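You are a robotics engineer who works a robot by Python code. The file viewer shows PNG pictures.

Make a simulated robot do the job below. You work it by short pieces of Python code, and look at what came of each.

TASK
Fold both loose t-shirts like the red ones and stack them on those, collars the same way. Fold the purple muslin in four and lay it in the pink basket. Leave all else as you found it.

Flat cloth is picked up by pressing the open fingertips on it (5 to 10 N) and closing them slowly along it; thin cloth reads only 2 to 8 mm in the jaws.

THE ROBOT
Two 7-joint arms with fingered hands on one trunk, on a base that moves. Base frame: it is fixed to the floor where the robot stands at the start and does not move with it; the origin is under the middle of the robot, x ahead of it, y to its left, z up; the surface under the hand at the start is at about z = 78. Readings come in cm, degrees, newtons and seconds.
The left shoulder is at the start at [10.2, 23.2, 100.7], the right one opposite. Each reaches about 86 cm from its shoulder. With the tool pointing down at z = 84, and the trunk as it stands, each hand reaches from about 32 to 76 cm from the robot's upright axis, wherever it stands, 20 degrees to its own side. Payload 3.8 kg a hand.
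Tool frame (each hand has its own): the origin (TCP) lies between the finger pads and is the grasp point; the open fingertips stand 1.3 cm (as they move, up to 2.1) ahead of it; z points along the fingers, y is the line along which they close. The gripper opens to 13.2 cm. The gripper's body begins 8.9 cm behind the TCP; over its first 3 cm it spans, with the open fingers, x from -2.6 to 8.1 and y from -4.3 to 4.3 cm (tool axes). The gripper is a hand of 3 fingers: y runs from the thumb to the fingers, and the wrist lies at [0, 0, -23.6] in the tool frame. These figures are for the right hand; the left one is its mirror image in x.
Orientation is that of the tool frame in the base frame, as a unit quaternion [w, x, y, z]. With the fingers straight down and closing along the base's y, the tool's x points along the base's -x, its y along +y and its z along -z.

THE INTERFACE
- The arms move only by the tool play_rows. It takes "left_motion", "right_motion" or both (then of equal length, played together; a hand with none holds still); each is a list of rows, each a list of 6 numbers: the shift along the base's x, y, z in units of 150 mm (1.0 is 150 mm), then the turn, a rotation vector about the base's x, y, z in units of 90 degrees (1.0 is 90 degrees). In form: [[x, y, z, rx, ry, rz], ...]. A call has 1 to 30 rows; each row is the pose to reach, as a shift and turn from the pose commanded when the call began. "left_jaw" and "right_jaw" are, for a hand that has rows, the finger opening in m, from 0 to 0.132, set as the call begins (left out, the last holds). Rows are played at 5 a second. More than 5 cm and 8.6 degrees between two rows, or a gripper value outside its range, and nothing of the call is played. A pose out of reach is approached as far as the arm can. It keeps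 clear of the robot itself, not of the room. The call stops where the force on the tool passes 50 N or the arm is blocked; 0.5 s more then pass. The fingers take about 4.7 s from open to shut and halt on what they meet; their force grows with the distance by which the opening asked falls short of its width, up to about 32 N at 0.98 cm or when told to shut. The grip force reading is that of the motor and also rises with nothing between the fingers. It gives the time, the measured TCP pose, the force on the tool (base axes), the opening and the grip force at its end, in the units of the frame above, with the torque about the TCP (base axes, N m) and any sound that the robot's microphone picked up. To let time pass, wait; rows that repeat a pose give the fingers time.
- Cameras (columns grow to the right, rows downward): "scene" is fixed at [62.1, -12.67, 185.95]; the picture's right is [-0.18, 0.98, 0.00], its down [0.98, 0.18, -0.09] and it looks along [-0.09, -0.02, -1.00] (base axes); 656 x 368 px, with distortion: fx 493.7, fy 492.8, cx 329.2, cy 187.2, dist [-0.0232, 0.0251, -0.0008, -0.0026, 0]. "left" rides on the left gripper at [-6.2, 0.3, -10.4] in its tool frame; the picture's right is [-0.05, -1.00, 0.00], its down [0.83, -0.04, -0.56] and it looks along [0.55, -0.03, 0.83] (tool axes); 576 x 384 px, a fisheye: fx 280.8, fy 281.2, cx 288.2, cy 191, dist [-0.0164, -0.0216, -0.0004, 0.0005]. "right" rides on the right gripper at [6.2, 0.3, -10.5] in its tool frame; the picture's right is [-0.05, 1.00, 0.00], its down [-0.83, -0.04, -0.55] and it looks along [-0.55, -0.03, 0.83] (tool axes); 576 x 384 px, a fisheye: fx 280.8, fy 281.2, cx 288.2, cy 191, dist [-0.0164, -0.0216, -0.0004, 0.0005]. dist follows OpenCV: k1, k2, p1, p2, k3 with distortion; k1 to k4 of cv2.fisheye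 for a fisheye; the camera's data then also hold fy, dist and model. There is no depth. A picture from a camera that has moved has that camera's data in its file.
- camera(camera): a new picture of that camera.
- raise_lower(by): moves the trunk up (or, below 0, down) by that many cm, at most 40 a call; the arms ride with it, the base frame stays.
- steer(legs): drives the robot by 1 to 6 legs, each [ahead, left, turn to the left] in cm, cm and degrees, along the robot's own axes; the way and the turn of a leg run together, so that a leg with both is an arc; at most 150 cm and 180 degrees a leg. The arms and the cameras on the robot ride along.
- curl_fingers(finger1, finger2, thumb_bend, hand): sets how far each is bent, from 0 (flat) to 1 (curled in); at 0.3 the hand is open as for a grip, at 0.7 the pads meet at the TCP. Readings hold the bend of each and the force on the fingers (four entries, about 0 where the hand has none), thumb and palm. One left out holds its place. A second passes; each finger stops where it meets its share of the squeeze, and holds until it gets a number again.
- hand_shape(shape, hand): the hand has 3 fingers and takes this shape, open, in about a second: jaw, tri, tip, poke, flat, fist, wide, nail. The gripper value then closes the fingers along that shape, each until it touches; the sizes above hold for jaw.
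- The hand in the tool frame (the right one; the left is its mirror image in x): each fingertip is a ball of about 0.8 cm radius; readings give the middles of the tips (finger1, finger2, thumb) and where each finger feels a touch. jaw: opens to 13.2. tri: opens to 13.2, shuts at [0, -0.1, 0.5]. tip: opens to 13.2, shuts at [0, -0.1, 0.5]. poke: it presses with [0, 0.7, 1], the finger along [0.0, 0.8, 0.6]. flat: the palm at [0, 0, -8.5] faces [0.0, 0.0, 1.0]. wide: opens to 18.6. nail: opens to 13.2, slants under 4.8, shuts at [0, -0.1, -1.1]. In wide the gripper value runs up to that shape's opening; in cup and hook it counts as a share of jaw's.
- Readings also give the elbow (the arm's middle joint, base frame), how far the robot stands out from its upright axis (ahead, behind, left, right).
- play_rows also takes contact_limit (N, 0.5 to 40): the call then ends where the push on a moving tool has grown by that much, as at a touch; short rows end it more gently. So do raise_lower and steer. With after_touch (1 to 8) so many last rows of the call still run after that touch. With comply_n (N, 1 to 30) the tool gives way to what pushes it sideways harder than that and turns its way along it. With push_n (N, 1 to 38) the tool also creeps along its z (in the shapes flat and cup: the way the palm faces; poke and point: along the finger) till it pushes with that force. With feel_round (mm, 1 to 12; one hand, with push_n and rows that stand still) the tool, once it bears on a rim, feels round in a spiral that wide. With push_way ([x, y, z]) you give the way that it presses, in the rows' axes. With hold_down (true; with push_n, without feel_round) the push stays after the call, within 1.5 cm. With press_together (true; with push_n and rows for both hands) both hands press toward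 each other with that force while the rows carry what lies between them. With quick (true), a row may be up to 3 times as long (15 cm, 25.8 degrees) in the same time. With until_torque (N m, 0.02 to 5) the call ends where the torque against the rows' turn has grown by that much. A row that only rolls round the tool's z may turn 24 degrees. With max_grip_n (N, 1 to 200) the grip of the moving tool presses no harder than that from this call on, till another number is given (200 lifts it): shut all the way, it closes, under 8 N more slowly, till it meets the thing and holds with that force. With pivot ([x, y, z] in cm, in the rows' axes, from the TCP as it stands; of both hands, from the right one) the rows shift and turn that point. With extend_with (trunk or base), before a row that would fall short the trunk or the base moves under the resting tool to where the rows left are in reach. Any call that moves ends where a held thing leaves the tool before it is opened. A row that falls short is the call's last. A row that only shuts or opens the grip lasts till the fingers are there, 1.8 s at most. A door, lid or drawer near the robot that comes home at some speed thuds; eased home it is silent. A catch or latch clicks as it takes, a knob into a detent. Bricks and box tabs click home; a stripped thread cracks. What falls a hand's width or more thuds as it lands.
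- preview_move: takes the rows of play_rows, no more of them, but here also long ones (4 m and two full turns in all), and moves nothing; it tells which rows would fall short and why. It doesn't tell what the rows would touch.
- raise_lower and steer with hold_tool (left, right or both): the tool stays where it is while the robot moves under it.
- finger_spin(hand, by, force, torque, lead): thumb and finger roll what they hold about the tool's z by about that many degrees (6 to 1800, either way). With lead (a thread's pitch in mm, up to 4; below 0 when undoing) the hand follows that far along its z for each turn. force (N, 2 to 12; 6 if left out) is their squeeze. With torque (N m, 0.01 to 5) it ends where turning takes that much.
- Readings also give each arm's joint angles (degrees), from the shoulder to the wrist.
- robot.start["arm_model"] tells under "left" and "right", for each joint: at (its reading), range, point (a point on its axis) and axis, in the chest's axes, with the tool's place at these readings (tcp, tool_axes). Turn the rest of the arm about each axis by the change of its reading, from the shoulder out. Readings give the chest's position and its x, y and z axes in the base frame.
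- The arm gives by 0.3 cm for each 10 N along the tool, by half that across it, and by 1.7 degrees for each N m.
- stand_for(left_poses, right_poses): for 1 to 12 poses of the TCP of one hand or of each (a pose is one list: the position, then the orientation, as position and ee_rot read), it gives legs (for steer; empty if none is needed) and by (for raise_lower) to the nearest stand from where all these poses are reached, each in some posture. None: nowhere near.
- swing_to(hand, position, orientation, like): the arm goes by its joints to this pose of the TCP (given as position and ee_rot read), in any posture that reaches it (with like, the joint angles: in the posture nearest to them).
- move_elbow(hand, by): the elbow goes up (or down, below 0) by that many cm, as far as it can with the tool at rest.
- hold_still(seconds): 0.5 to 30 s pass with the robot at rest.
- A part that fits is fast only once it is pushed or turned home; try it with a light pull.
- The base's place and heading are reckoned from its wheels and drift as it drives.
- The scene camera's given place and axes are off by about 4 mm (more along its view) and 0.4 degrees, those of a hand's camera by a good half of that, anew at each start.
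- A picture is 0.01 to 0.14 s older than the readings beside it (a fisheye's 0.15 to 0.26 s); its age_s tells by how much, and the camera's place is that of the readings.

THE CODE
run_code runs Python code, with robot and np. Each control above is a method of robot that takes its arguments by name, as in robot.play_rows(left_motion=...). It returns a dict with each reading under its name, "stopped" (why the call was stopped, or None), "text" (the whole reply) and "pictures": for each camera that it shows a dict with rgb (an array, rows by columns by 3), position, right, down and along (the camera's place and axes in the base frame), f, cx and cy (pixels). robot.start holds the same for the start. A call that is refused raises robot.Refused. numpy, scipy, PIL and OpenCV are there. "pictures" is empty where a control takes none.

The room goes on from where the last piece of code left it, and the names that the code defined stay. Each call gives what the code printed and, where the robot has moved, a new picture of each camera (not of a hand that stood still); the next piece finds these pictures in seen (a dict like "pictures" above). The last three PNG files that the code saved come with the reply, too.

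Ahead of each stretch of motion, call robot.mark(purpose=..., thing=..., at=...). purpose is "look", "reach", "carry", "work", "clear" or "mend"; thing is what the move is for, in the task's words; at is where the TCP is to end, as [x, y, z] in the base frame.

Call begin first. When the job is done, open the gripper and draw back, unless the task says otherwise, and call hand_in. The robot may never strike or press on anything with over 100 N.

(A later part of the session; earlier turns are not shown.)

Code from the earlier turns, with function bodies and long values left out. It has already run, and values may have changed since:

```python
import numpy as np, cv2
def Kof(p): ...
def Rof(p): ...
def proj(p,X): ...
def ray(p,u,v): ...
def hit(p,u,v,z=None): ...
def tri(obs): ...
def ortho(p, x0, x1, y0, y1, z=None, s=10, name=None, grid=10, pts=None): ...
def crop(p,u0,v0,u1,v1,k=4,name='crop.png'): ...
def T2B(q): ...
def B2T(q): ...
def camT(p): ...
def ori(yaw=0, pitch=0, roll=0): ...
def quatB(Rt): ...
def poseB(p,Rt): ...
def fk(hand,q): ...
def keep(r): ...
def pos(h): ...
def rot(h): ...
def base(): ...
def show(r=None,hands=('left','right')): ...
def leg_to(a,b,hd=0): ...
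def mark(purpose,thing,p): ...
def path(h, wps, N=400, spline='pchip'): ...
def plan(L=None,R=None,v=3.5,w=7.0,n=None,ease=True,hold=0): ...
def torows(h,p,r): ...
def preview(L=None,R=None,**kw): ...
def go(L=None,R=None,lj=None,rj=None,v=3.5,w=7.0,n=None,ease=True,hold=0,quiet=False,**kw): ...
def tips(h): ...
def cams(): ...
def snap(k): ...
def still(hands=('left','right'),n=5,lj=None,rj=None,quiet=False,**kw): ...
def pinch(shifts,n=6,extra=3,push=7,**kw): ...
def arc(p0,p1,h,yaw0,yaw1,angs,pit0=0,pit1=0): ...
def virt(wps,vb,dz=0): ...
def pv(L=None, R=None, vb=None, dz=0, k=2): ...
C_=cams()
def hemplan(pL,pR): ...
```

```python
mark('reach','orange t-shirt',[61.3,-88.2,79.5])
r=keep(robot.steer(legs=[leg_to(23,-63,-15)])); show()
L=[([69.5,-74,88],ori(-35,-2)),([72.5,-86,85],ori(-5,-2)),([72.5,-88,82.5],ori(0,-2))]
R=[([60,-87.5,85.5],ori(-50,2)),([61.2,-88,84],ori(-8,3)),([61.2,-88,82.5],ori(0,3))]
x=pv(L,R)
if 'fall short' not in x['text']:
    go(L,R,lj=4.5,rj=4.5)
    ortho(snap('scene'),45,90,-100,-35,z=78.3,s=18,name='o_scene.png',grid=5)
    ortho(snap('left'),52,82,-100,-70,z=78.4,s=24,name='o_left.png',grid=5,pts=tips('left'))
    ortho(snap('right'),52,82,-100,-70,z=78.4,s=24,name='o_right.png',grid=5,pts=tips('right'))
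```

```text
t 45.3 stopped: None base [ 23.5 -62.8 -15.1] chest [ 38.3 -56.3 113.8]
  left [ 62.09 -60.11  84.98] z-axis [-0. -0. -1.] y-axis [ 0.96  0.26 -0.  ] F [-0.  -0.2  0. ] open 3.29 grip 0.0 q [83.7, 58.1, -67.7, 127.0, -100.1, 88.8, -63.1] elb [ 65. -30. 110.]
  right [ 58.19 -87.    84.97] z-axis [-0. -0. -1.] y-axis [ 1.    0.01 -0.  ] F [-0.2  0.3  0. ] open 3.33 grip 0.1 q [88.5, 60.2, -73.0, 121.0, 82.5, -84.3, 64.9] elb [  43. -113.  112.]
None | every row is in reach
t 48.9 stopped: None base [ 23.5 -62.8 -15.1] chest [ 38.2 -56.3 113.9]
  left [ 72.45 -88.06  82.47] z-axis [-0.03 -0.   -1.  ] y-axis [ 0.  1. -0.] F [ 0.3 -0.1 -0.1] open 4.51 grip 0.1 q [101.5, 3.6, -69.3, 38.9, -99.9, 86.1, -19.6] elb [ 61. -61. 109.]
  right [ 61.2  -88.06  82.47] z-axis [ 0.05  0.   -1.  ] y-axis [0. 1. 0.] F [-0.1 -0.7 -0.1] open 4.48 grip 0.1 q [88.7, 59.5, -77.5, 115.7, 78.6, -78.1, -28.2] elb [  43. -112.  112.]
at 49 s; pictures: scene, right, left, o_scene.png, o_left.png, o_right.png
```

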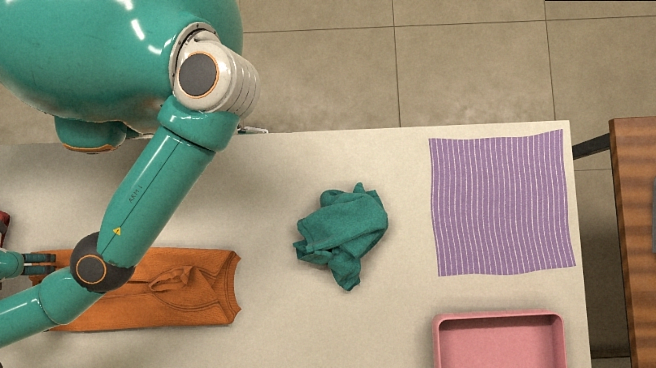

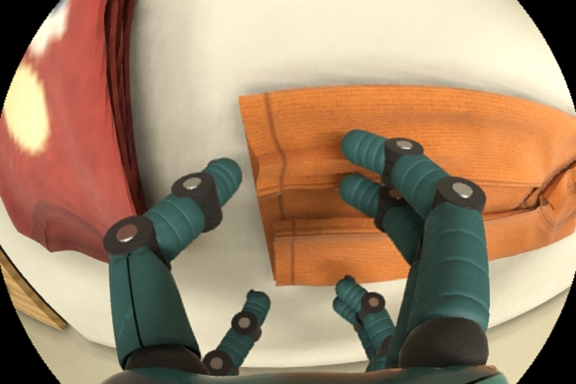

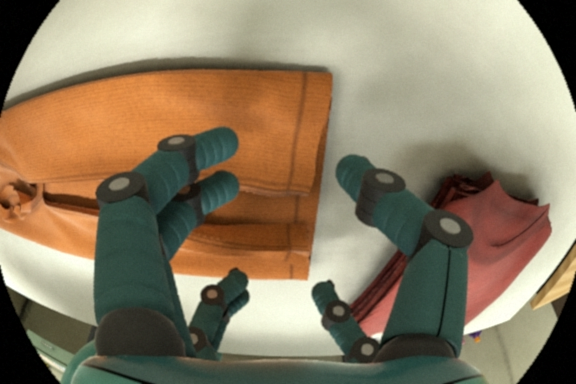

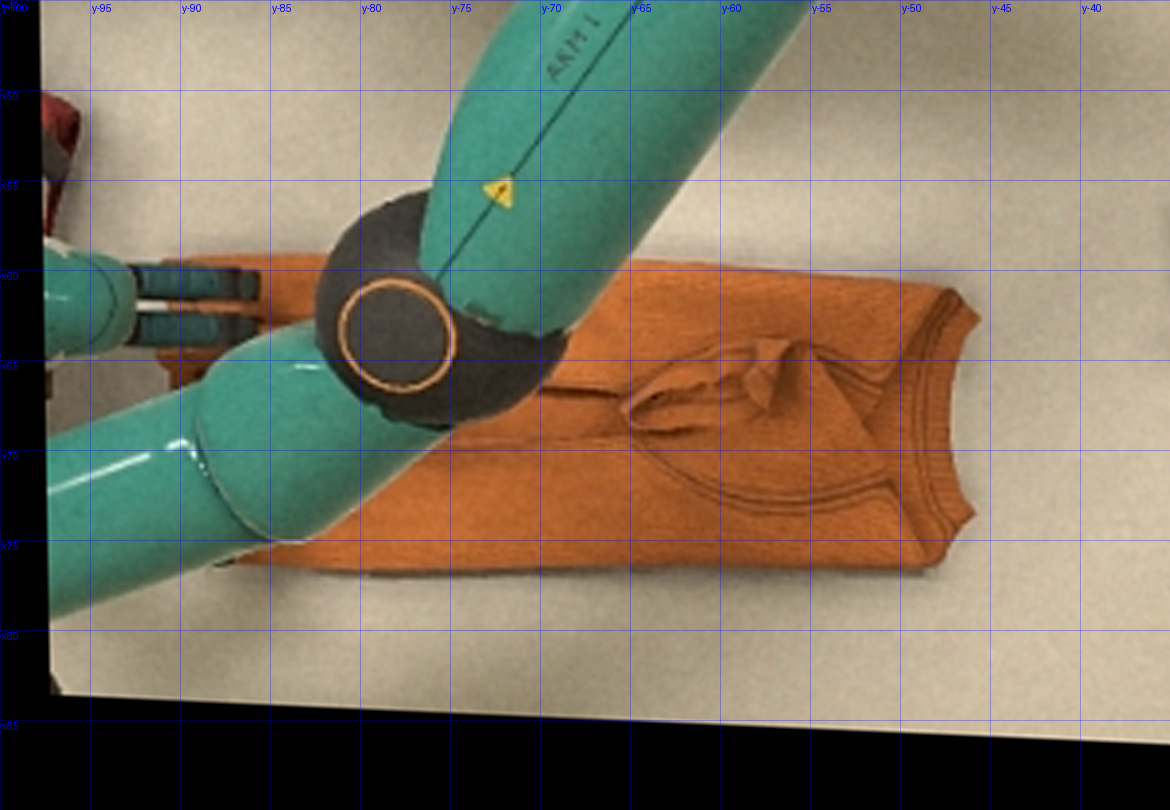

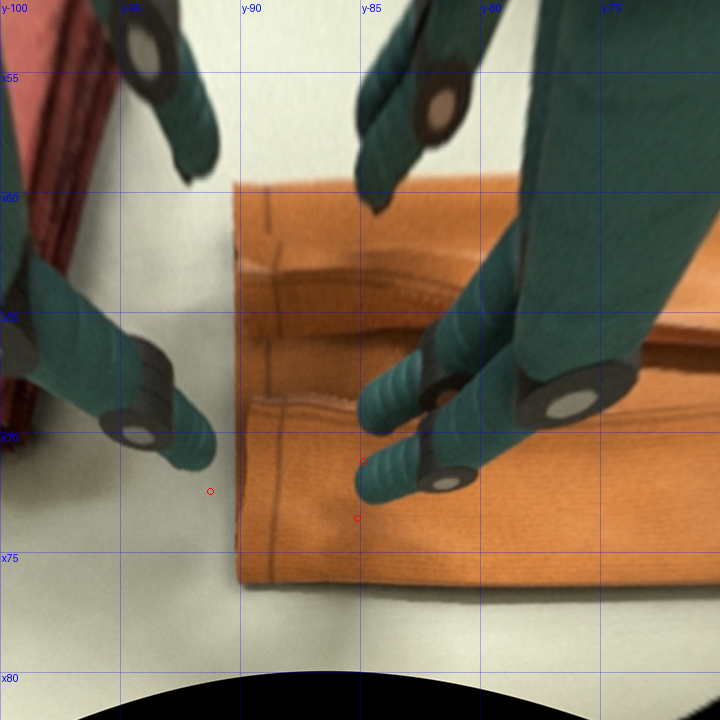

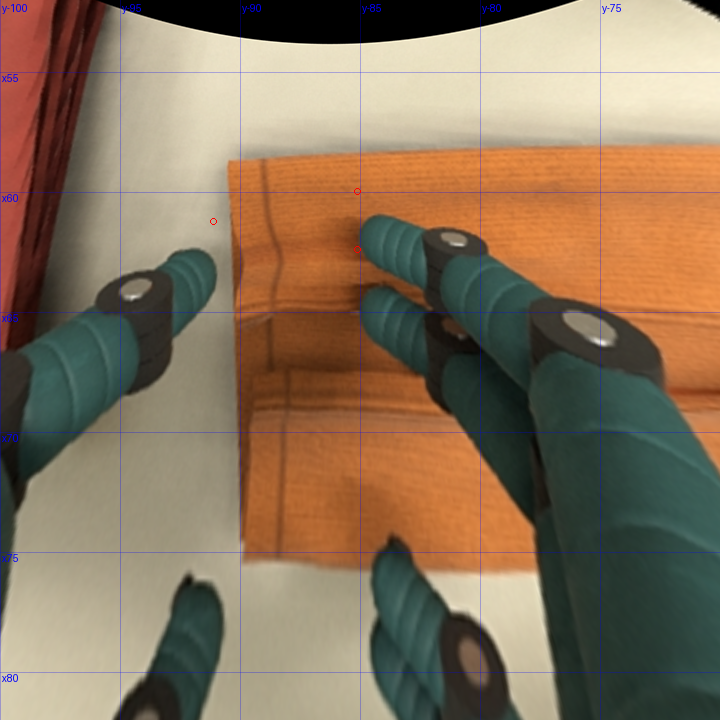

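```python
go(L=[([72.7,-87.0,80.3],ori(0,0))],R=[([61.5,-87.2,80.3],ori(0,0))],n=3,quiet=True)
still(n=7,push_n=8)
mark('work','orange t-shirt',[61.5,-85.4,79.5])
r=pinch({'left':[0,1.8,0],'right':[0,1.8,0]},n=7,extra=3,push=8)
ortho(snap('scene'),45,90,-100,-35,z=78.3,s=18,name='o_scene.png',grid=5)
crop(snap('right'),180,60,400,300,4,'c1.png');crop(snap('left'),180,60,400,300,4,'c2.png')
```

```text
t 52.0 stopped: None base [ 23.5 -62.8 -15.1] chest [ 38.2 -56.3 113.9]
  left [ 72.73 -86.96  79.43] z-axis [ 0.    0.01 -1.  ] y-axis [0.   1.   0.01] F [ 1.  -0.3  8.3] open 4.51 grip 0.1 q [98.4, 4.7, -71.8, 42.1, -102.4, 83.2, -17.8] elb [ 61. -60. 107.]
  right [ 61.46 -87.11  79.61] z-axis [ 0.01  0.   -1.  ] y-axis [-0.  1.  0.] F [-1.1 -0.6  8.6] open 4.48 grip 0.0 q [87.0, 55.2, -78.9, 110.8, 78.1, -77.8, -29.5] elb [  45. -111.  110.]
t 54.5 stopped: None base [ 23.5 -62.8 -15.1] chest [ 38.2 -56.3 113.9]
  left [ 72.71 -85.1   79.37] z-axis [ 0.  0. -1.] y-axis [0. 1. 0.] F [-0.   0.7  7.1] open 0.38 grip 32.1 q [96.6, 9.8, -72.1, 50.8, -102.8, 83.6, -14.5] elb [ 63. -57. 107.]
  right [ 61.53 -85.22  79.66] z-axis [ 0.01 -0.   -1.  ] y-axis [-0.  1. -0.] F [0.5 0.6 6.4] open 0.32 grip 32.1 q [87.6, 52.4, -79.0, 110.7, 77.4, -78.8, -26.7] elb [  46. -110.  110.]
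left [[-1.17, 0.94, 0.51], [1.23, 0.97, 0.51], [0.01, -1.02, 0.43]] [0.0, 0.0, 0.1, 0.0, 0.0, 0.0]
right [[1.18, 0.68, 0.5], [-1.19, 0.92, 0.52], [0.02, -1.32, 0.46]] [0.1, 0.1, 0.1, 0.1, 0.1, 0.0]
at 55 s; pictures: scene, right, left, o_scene.png, c1.png, c2.png
```

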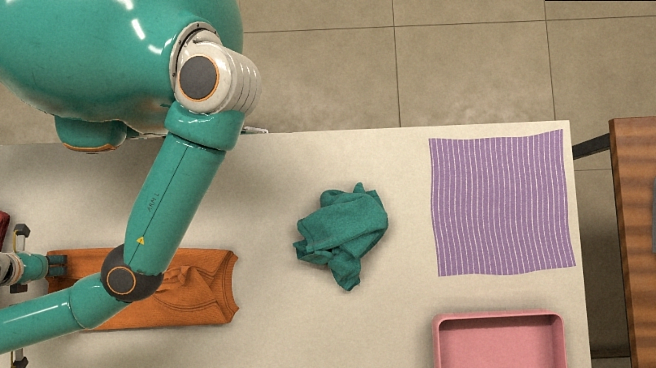

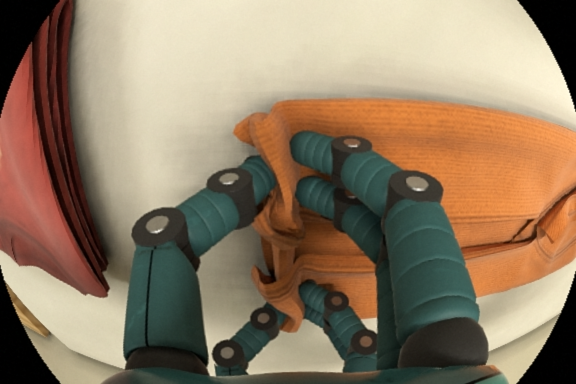

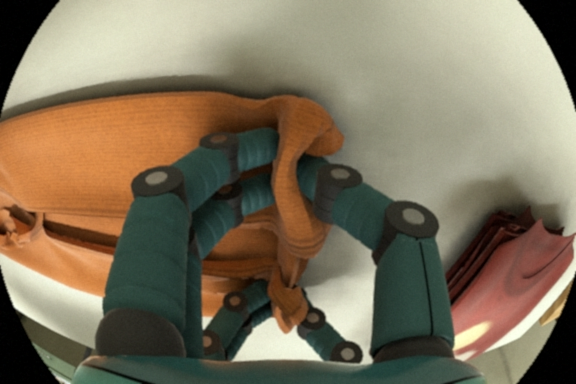

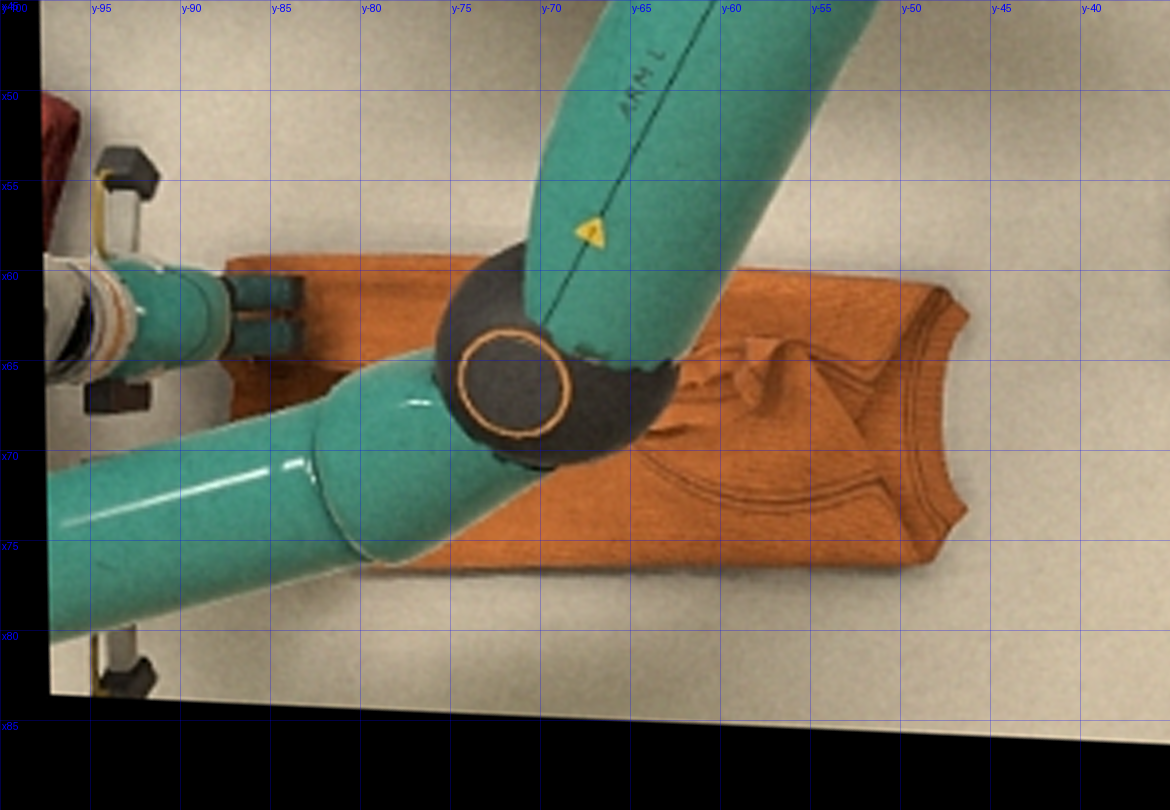

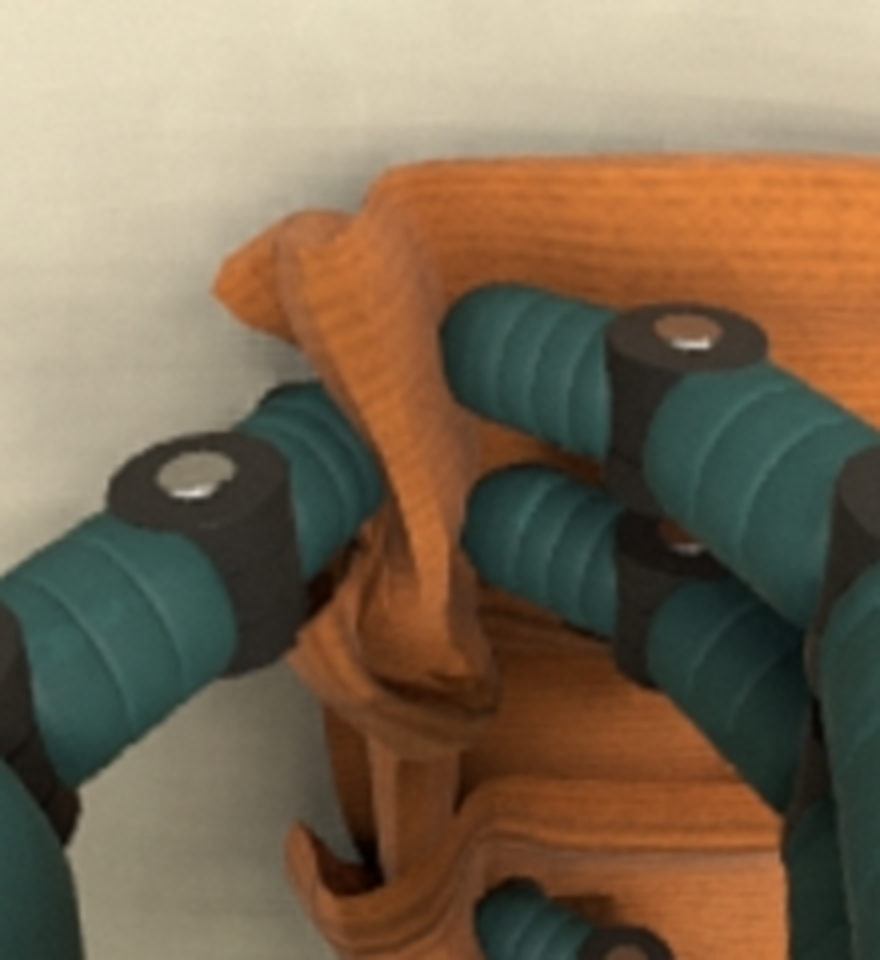

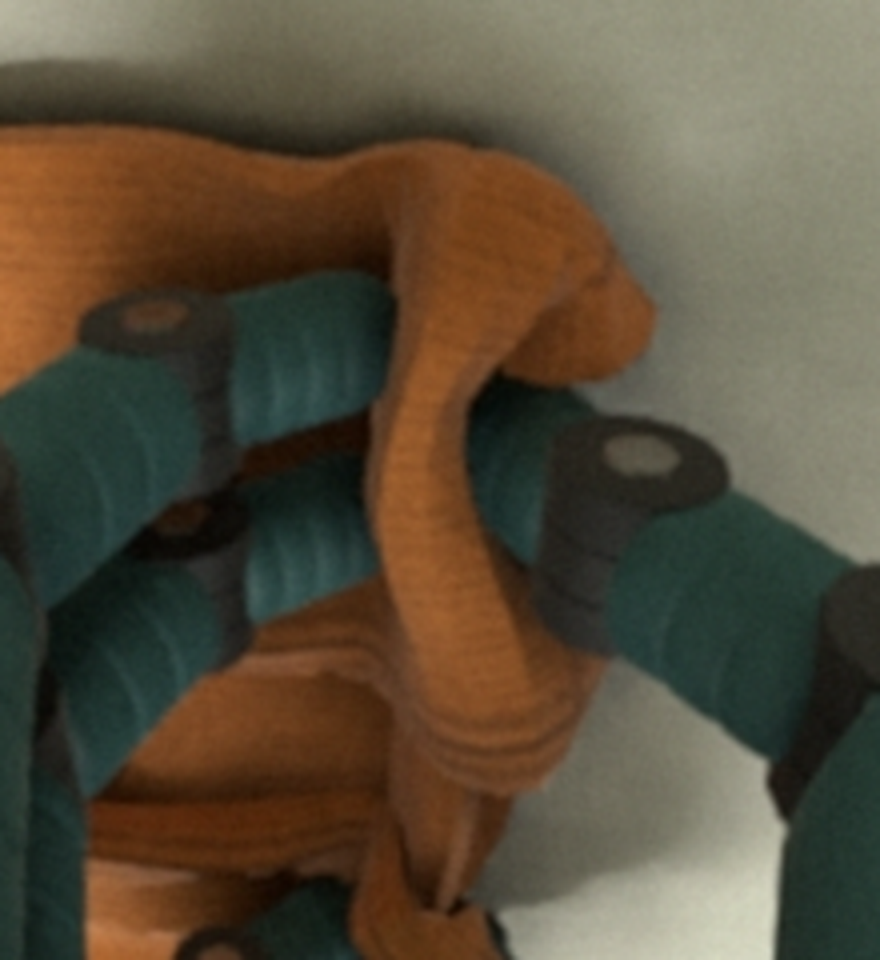

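```python
def arc2(p0,p1,h,Rf,angs):
    p0=np.array(p0,float);p1=np.array(p1,float); out=[]
    for t in np.radians(angs):
        s=(1-np.cos(t))/2
        out.append((p0+(p1-p0)*s+np.array([0,0,h*np.sin(t)]),Rf(t/np.pi)))
    return out
pl,pr=pos('left'),pos('right')
EL=[73.3,-51.5,81.5]; ER=[62.1,-51.5,81.5]
an=[20,40,60,80,100,120,140,160,180]
La=arc2(pl,EL,11,lambda s:ori(0,-3*s,-25*s),an); Ra=arc2(pr,ER,11,lambda s:ori(0,14*s,-25*s),an)
x=pv(La+[([73.3,-46,81.3],ori(0,-3,-5))],Ra+[([62.1,-46,81.3],ori(0,12,-5))],k=2)
if 'fall short' not in x['text']:
    mark('work','orange t-shirt',ER)
    go(La[:7],Ra[:7],v=2.5)
    ortho(snap('scene'),45,90,-100,-35,z=78.3,s=18,name='o_scene.png',grid=5)
```

```text
None | every row is in reach
t 58.7 stopped: None base [ 23.5 -62.8 -15.1] chest [ 38.3 -56.3 113.7]
  left [ 73.2  -55.45  88.  ] z-axis [-0.04 -0.33 -0.94] y-axis [-0.    0.94 -0.33] F [-1.1  0.   0. ] open 0.35 grip 31.7 q [69.7, 74.0, -49.7, 111.6, -85.8, 73.5, -24.2] elb [ 60. -21. 110.]
  right [ 61.97 -55.56  87.94] z-axis [ 0.18 -0.33 -0.93] y-axis [-0.    0.94 -0.34] F [ 1.2 -0.3 -0.3] open 0.42 grip 31.9 q [115.2, -4.6, -81.4, 75.5, 80.1, -100.6, -3.7] elb [ 54. -77. 114.]
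at 59 s; pictures: scene, right, left, o_scene.png
```

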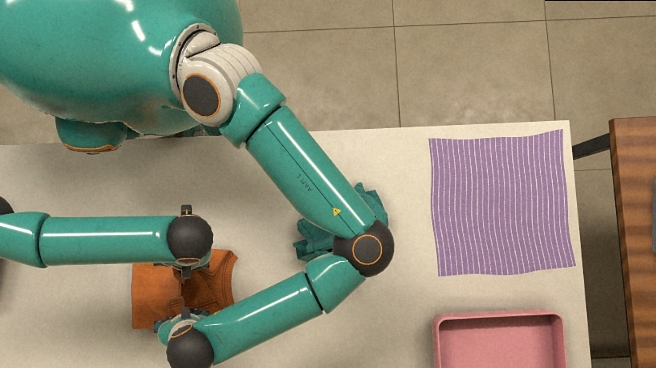

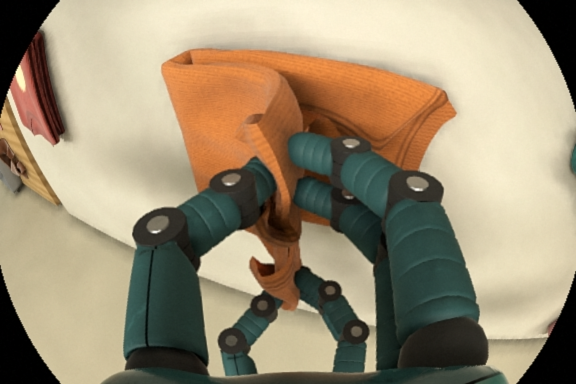

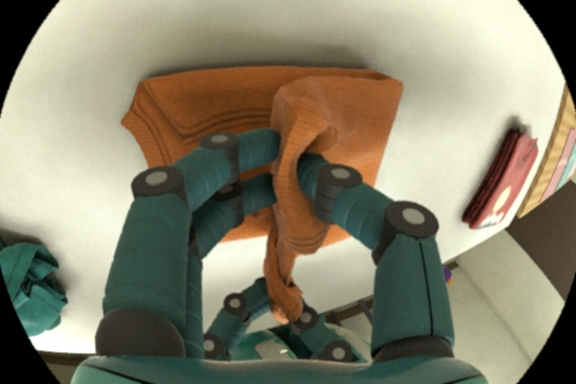

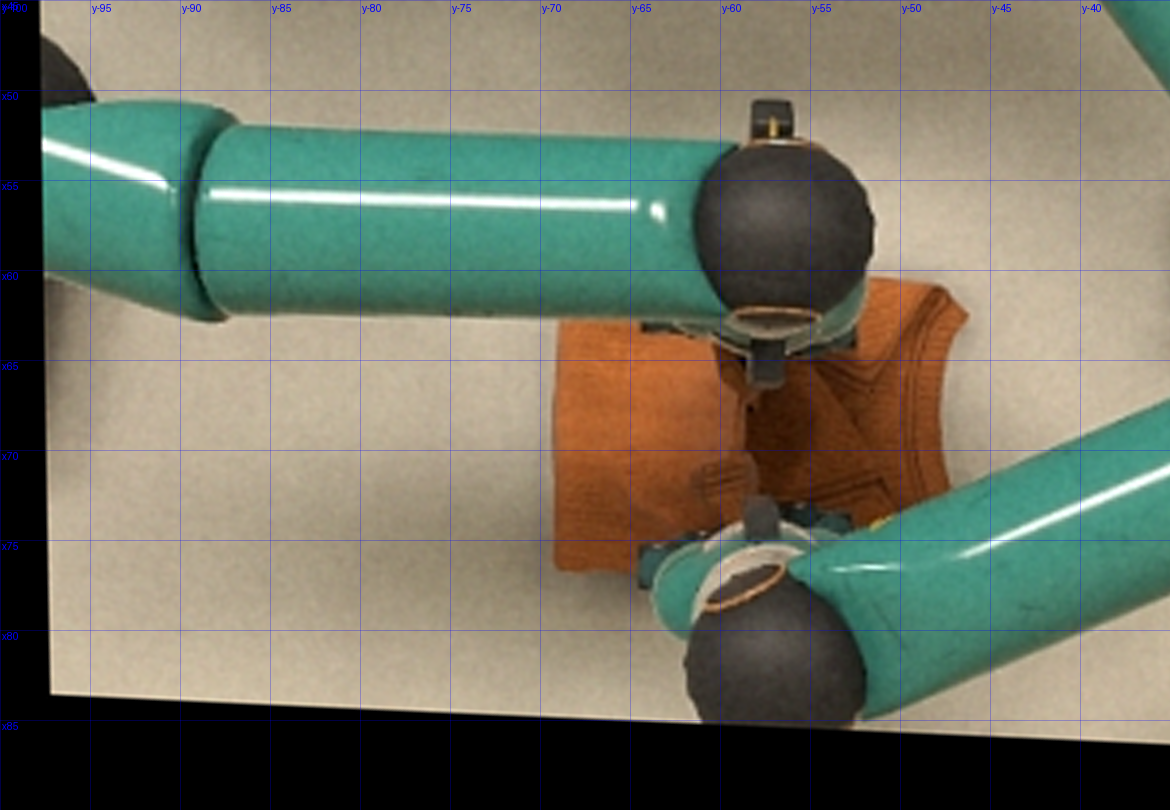

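```python
go(La[7:],Ra[7:],v=2.0)
ortho(snap('scene'),45,90,-100,-35,z=78.3,s=18,name='o_scene.png',grid=5)
ortho(snap('left'),52,82,-75,-40,z=78.6,s=24,name='o_left.png',grid=5)
ortho(snap('right'),52,82,-75,-40,z=78.6,s=24,name='o_right.png',grid=5)
```

```text
t 60.6 stopped: None base [ 23.5 -62.8 -15.1] chest [ 38.2 -56.3 113.9]
  left [ 73.34 -51.55  81.48] z-axis [-0.05 -0.42 -0.9 ] y-axis [ 0.    0.91 -0.42] F [-1.1 -0.2  0.6] open 0.35 grip 32.3 q [56.5, 77.1, -48.9, 107.9, -83.9, 61.4, -38.2] elb [ 57. -18. 108.]
  right [ 62.16 -51.59  81.57] z-axis [ 0.24 -0.41 -0.88] y-axis [ 0.    0.91 -0.42] F [1.1 0.2 0.4] open 0.42 grip 31.3 q [112.8, -20.4, -89.8, 54.9, 75.8, -96.7, -8.5] elb [ 50. -70. 111.]
at 61 s; pictures: scene, right, left, o_scene.png, o_left.png, o_right.png
```

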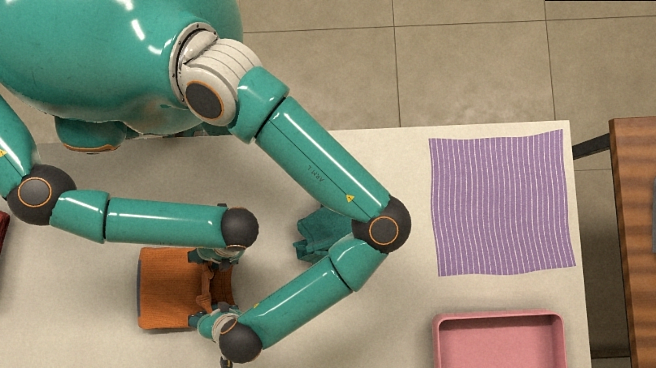

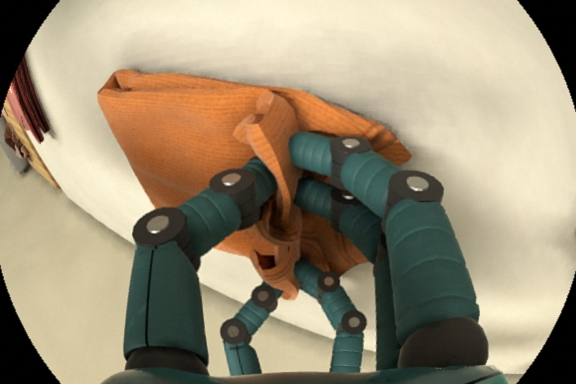

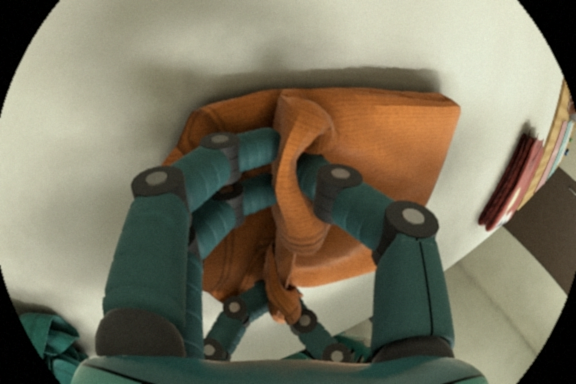

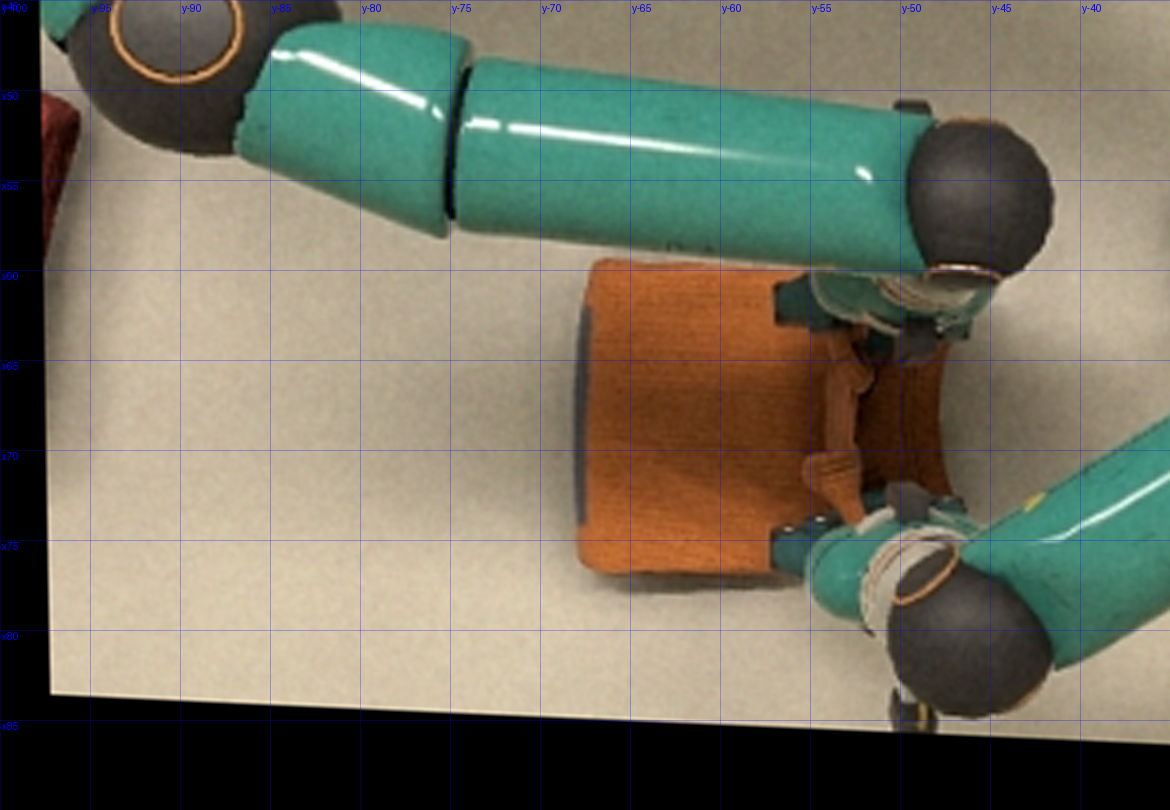

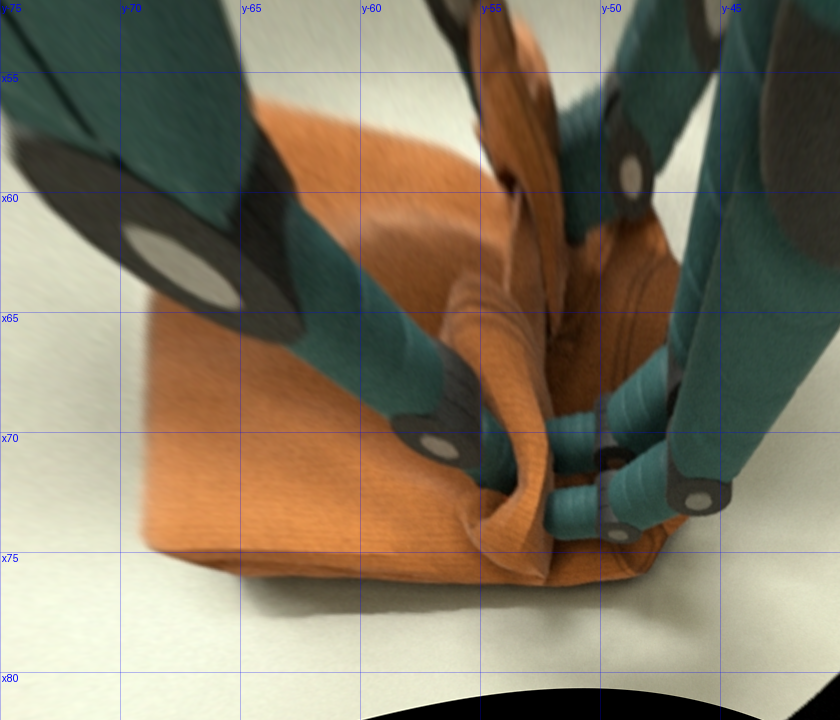

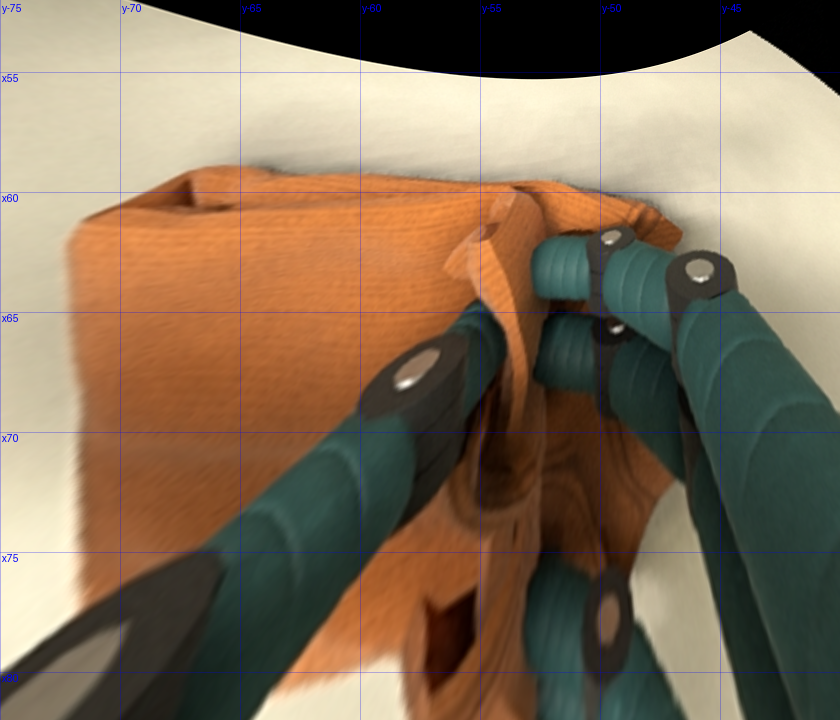

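```python
mark('clear','orange t-shirt',[62.1,-44,82])
go(L=[([73.3,-50.0,81.0],ori(0,-3,-8))],R=[([62.1,-50.0,81.0],ori(0,12,-8))],lj=4.2,rj=4.2,n=6,ease=False,quiet=True)
Lw=[([73.3,-46.5,80.7],ori(0,-2,0)),([73.3,-43.5,80.9],ori(0,-2,4)),([73.3,-43,85],ori(0,-2,6))]
Rw=[([62.1,-46.5,80.7],ori(0,10,0)),([62.1,-43.5,80.9],ori(0,10,4)),([62.1,-43,85],ori(0,10,6))]
x=pv(Lw,Rw)
go(Lw,Rw,v=1.8)
ortho(snap('scene'),45,90,-100,-35,z=78.3,s=18,name='o_scene.png',grid=5)
```

```text
None | every row is in reach
t 65.2 stopped: None base [ 23.5 -62.8 -15.1] chest [ 38.3 -56.3 113.8]
  left [ 73.25 -43.01  84.95] z-axis [-0.04  0.1  -0.99] y-axis [-0.   1.   0.1] F [ 0.5  0.3 -0.4] open 4.34 grip 0.2 q [70.7, 78.4, -56.7, 111.8, -95.4, 89.8, -24.7] elb [ 59. -20. 112.]
  right [ 62.03 -42.9   84.89] z-axis [ 0.17  0.1  -0.98] y-axis [-0.    0.99  0.1 ] F [-0.1 -0.2  0. ] open 4.34 grip 0.1 q [109.3, -11.3, -77.0, 66.9, 73.9, -79.2, -3.1] elb [ 53. -75. 111.]
at 65 s; pictures: scene, right, left, o_scene.png
```

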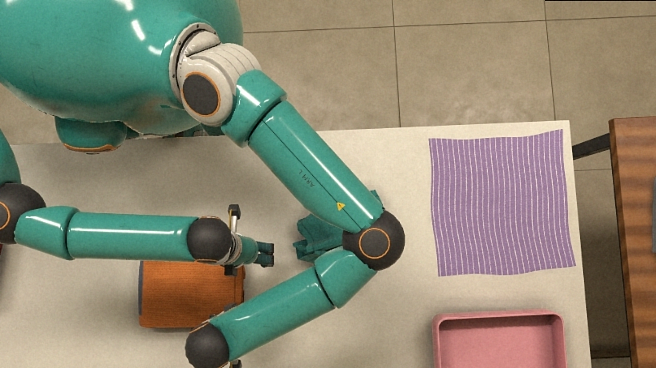

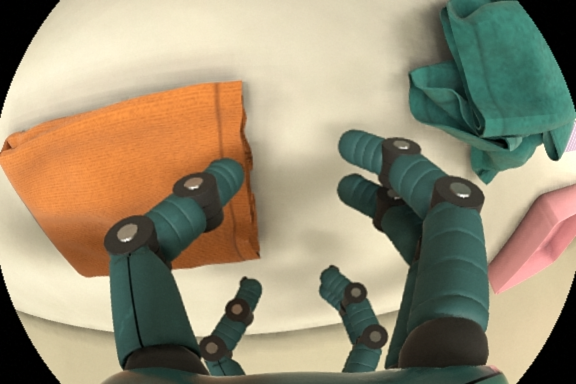

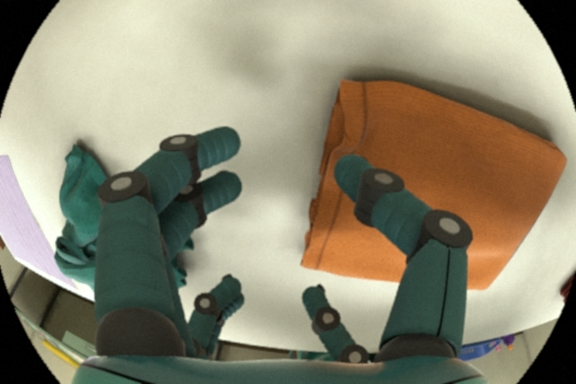

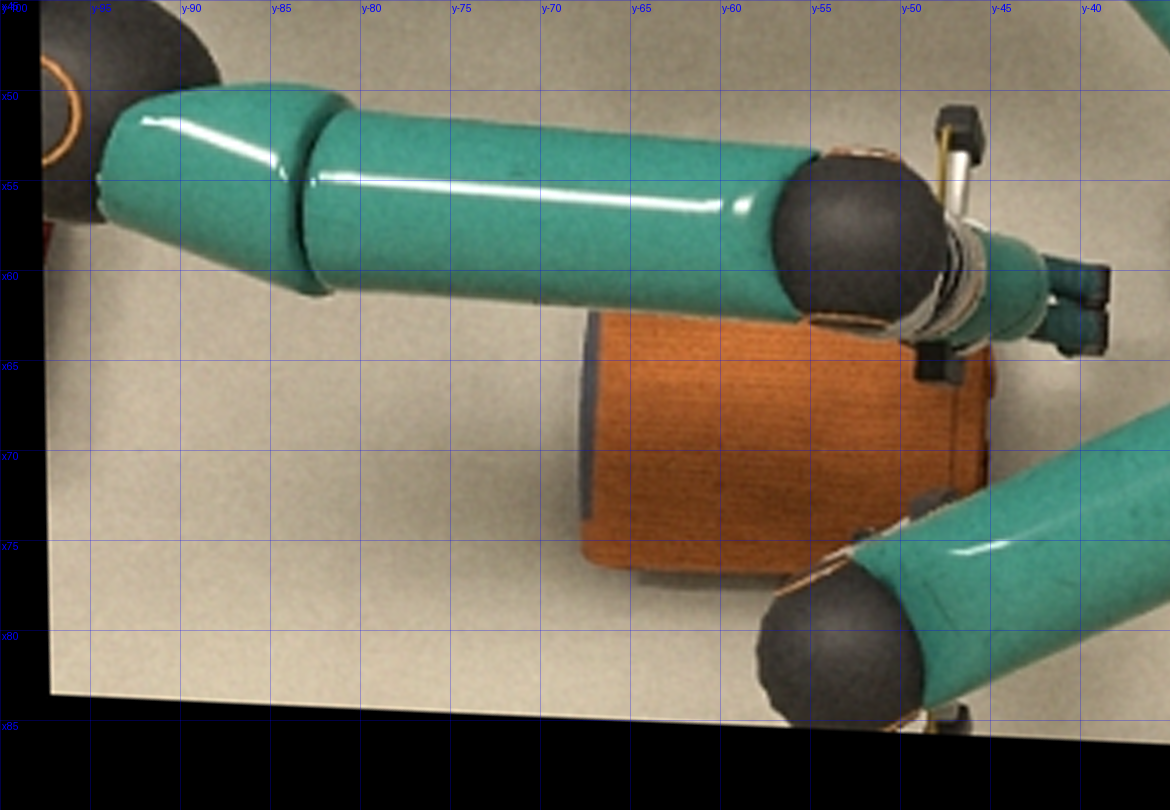

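```python
C_=cams(); TEAL_R=C_['right']
L=[([73.3,-50,87],ori(0,-2,8)),([73.3,-62,87],ori(0,-1,14)),([73.3,-65.8,83.5],ori(0,0,15))]
R=[([62.1,-50,87],ori(0,8,8)),([62.1,-62,87],ori(0,3,14)),([62.1,-65.8,83.5],ori(0,1,15))]
x=pv(L,R)
mark('reach','orange t-shirt',[62.1,-65.8,80])
go(L,R,v=3.2)
ortho(snap('scene'),45,90,-100,-35,z=78.3,s=18,name='o_scene.png',grid=5)
ortho(snap('left'),52,82,-80,-40,z=79.5,s=24,name='o_left.png',grid=5,pts=tips('left'))
ortho(snap('right'),52,82,-80,-40,z=79.5,s=24,name='o_right.png',grid=5,pts=tips('right'))
```

```text
None | every row is in reach
t 67.7 stopped: None base [ 23.5 -62.8 -15.1] chest [ 38.3 -56.3 113.7]
  left [ 73.24 -65.85  83.5 ] z-axis [ 0.    0.26 -0.97] y-axis [0.01 0.97 0.26] F [ 0.2 -0.   0. ] open 4.34 grip 0.0 q [94.7, 37.8, -75.5, 86.9, -98.7, 98.7, -5.9] elb [ 67. -43. 110.]
  right [ 62.15 -65.89  83.56] z-axis [ 0.02  0.25 -0.97] y-axis [0.   0.97 0.25] F [-0.4 -0.   0.1] open 4.34 grip 0.1 q [91.9, 32.1, -73.6, 105.3, 79.6, -74.5, -13.3] elb [  52. -100.  108.]
at 68 s; pictures: scene, right, left, o_scene.png, o_left.png, o_right.png
```

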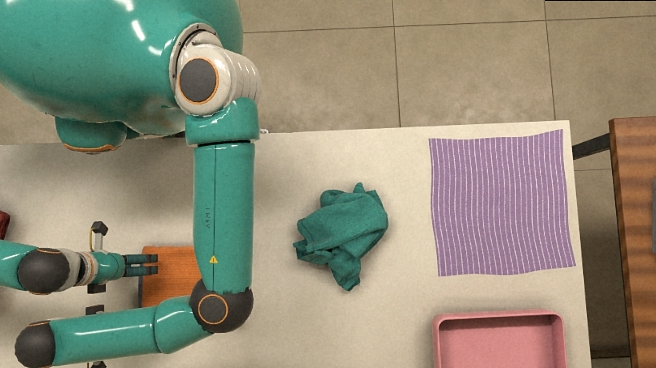

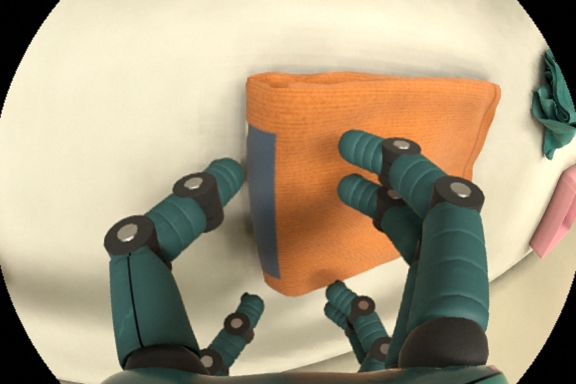

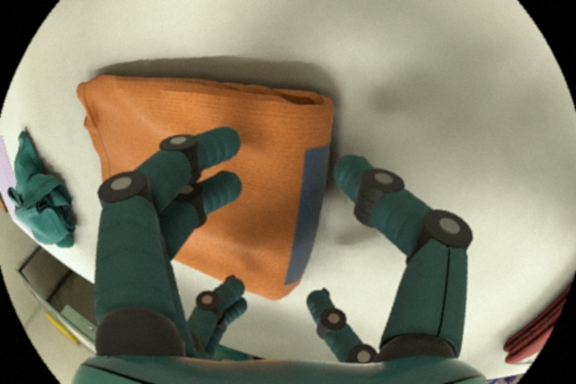

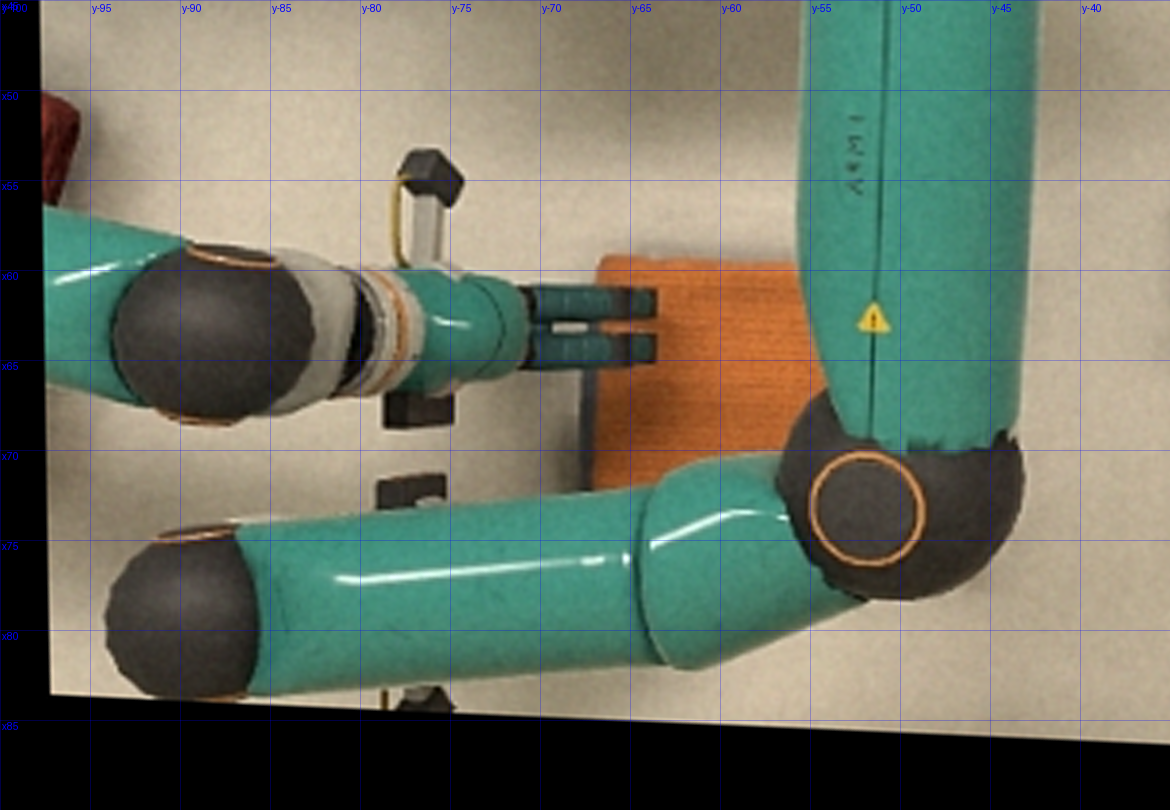

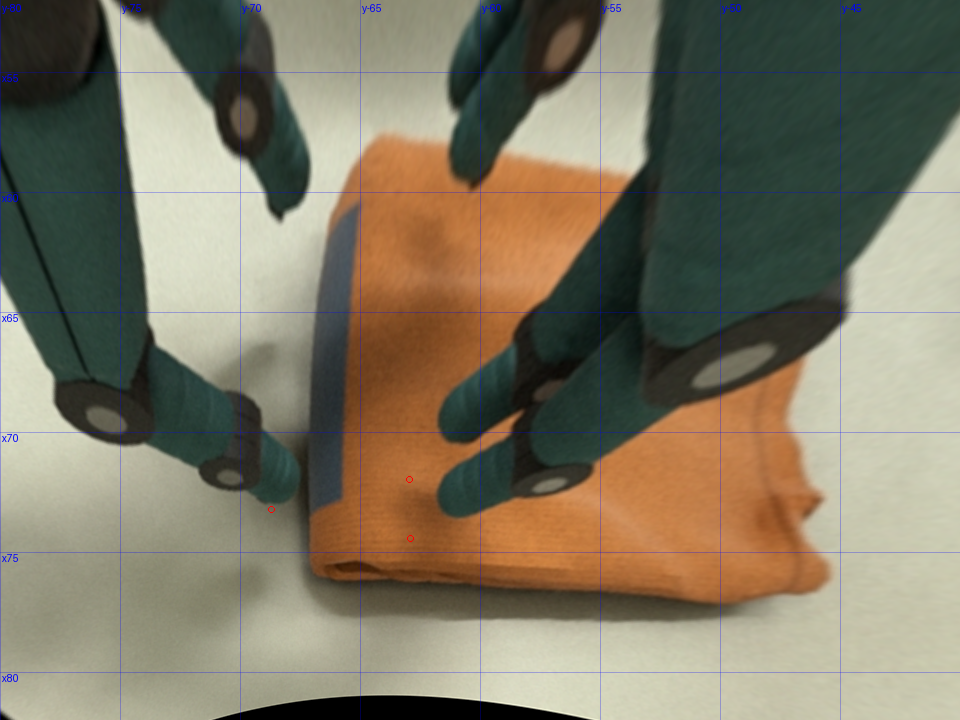

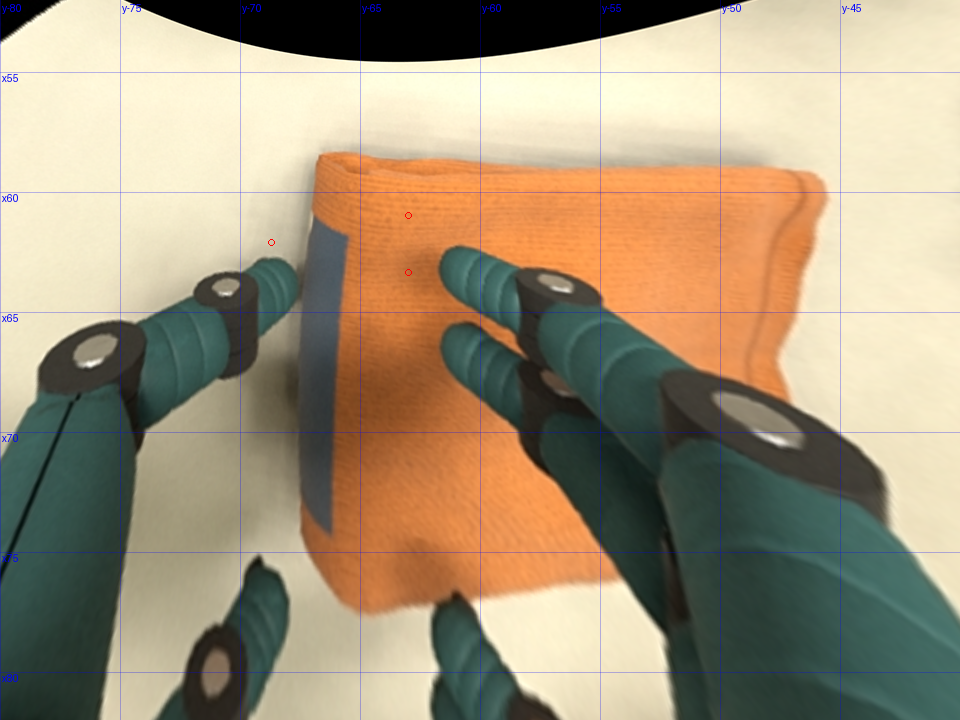

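```python
go(L=[([73.2,-65.7,80.6],None)],R=[([62.0,-65.6,80.6],None)],n=4,quiet=True)
still(n=6,push_n=5,push_way=[0,0,-1])
r=pinch({'left':[0,1.3,-0.35],'right':[0,1.3,-0.35]},n=7,extra=3,push=5,push_way=[0,0,-1])
crop(snap('right'),180,30,420,330,4,'c1.png');crop(snap('left'),160,30,400,330,4,'c2.png')
```

```text
t 70.8 stopped: None base [ 23.5 -62.8 -15.1] chest [ 38.3 -56.3 113.7]
  left [ 73.23 -65.77  79.79] z-axis [ 0.01  0.25 -0.97] y-axis [0.01 0.97 0.25] F [ 0.4 -1.5  6.6] open 4.3 grip 0.1 q [91.7, 36.4, -77.3, 85.1, -101.6, 95.1, -6.6] elb [ 67. -43. 108.]
  right [ 62.   -65.63  80.04] z-axis [ 0.02  0.25 -0.97] y-axis [0.   0.97 0.25] F [ 0.5 -1.8  6.7] open 4.27 grip 0.0 q [89.0, 30.3, -76.1, 103.2, 75.8, -72.3, -14.0] elb [  52. -100.  105.]
t 73.3 stopped: None base [ 23.5 -62.8 -15.1] chest [ 38.3 -56.3 113.7]
  left [ 73.19 -64.3   79.78] z-axis [ 0.    0.27 -0.96] y-axis [0.01 0.96 0.27] F [-0.4  1.   6.2] open 0.59 grip 31.9 q [91.2, 38.5, -77.5, 87.3, -101.6, 95.3, -6.4] elb [ 67. -42. 108.]
  right [ 62.02 -64.17  79.87] z-axis [ 0.03  0.26 -0.97] y-axis [-0.    0.97  0.26] F [0.6 1.3 3.9] open 0.66 grip 32.0 q [89.1, 28.2, -76.2, 101.8, 75.3, -71.9, -13.4] elb [ 52. -99. 105.]
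left [[-1.25, 1.27, 0.62], [1.21, 1.33, 0.41], [-0.07, -0.87, 0.35]] [0.0, 0.0, 0.0, 0.1, 0.1, 0.0]
right [[1.14, 1.14, 0.51], [-1.2, 1.0, 0.45], [0.07, -1.15, 0.33]] [0.1, 0.0, 0.0, 0.0, 0.1, 0.0]
at 75 s; pictures: scene, right, left, c1.png, c2.png
```

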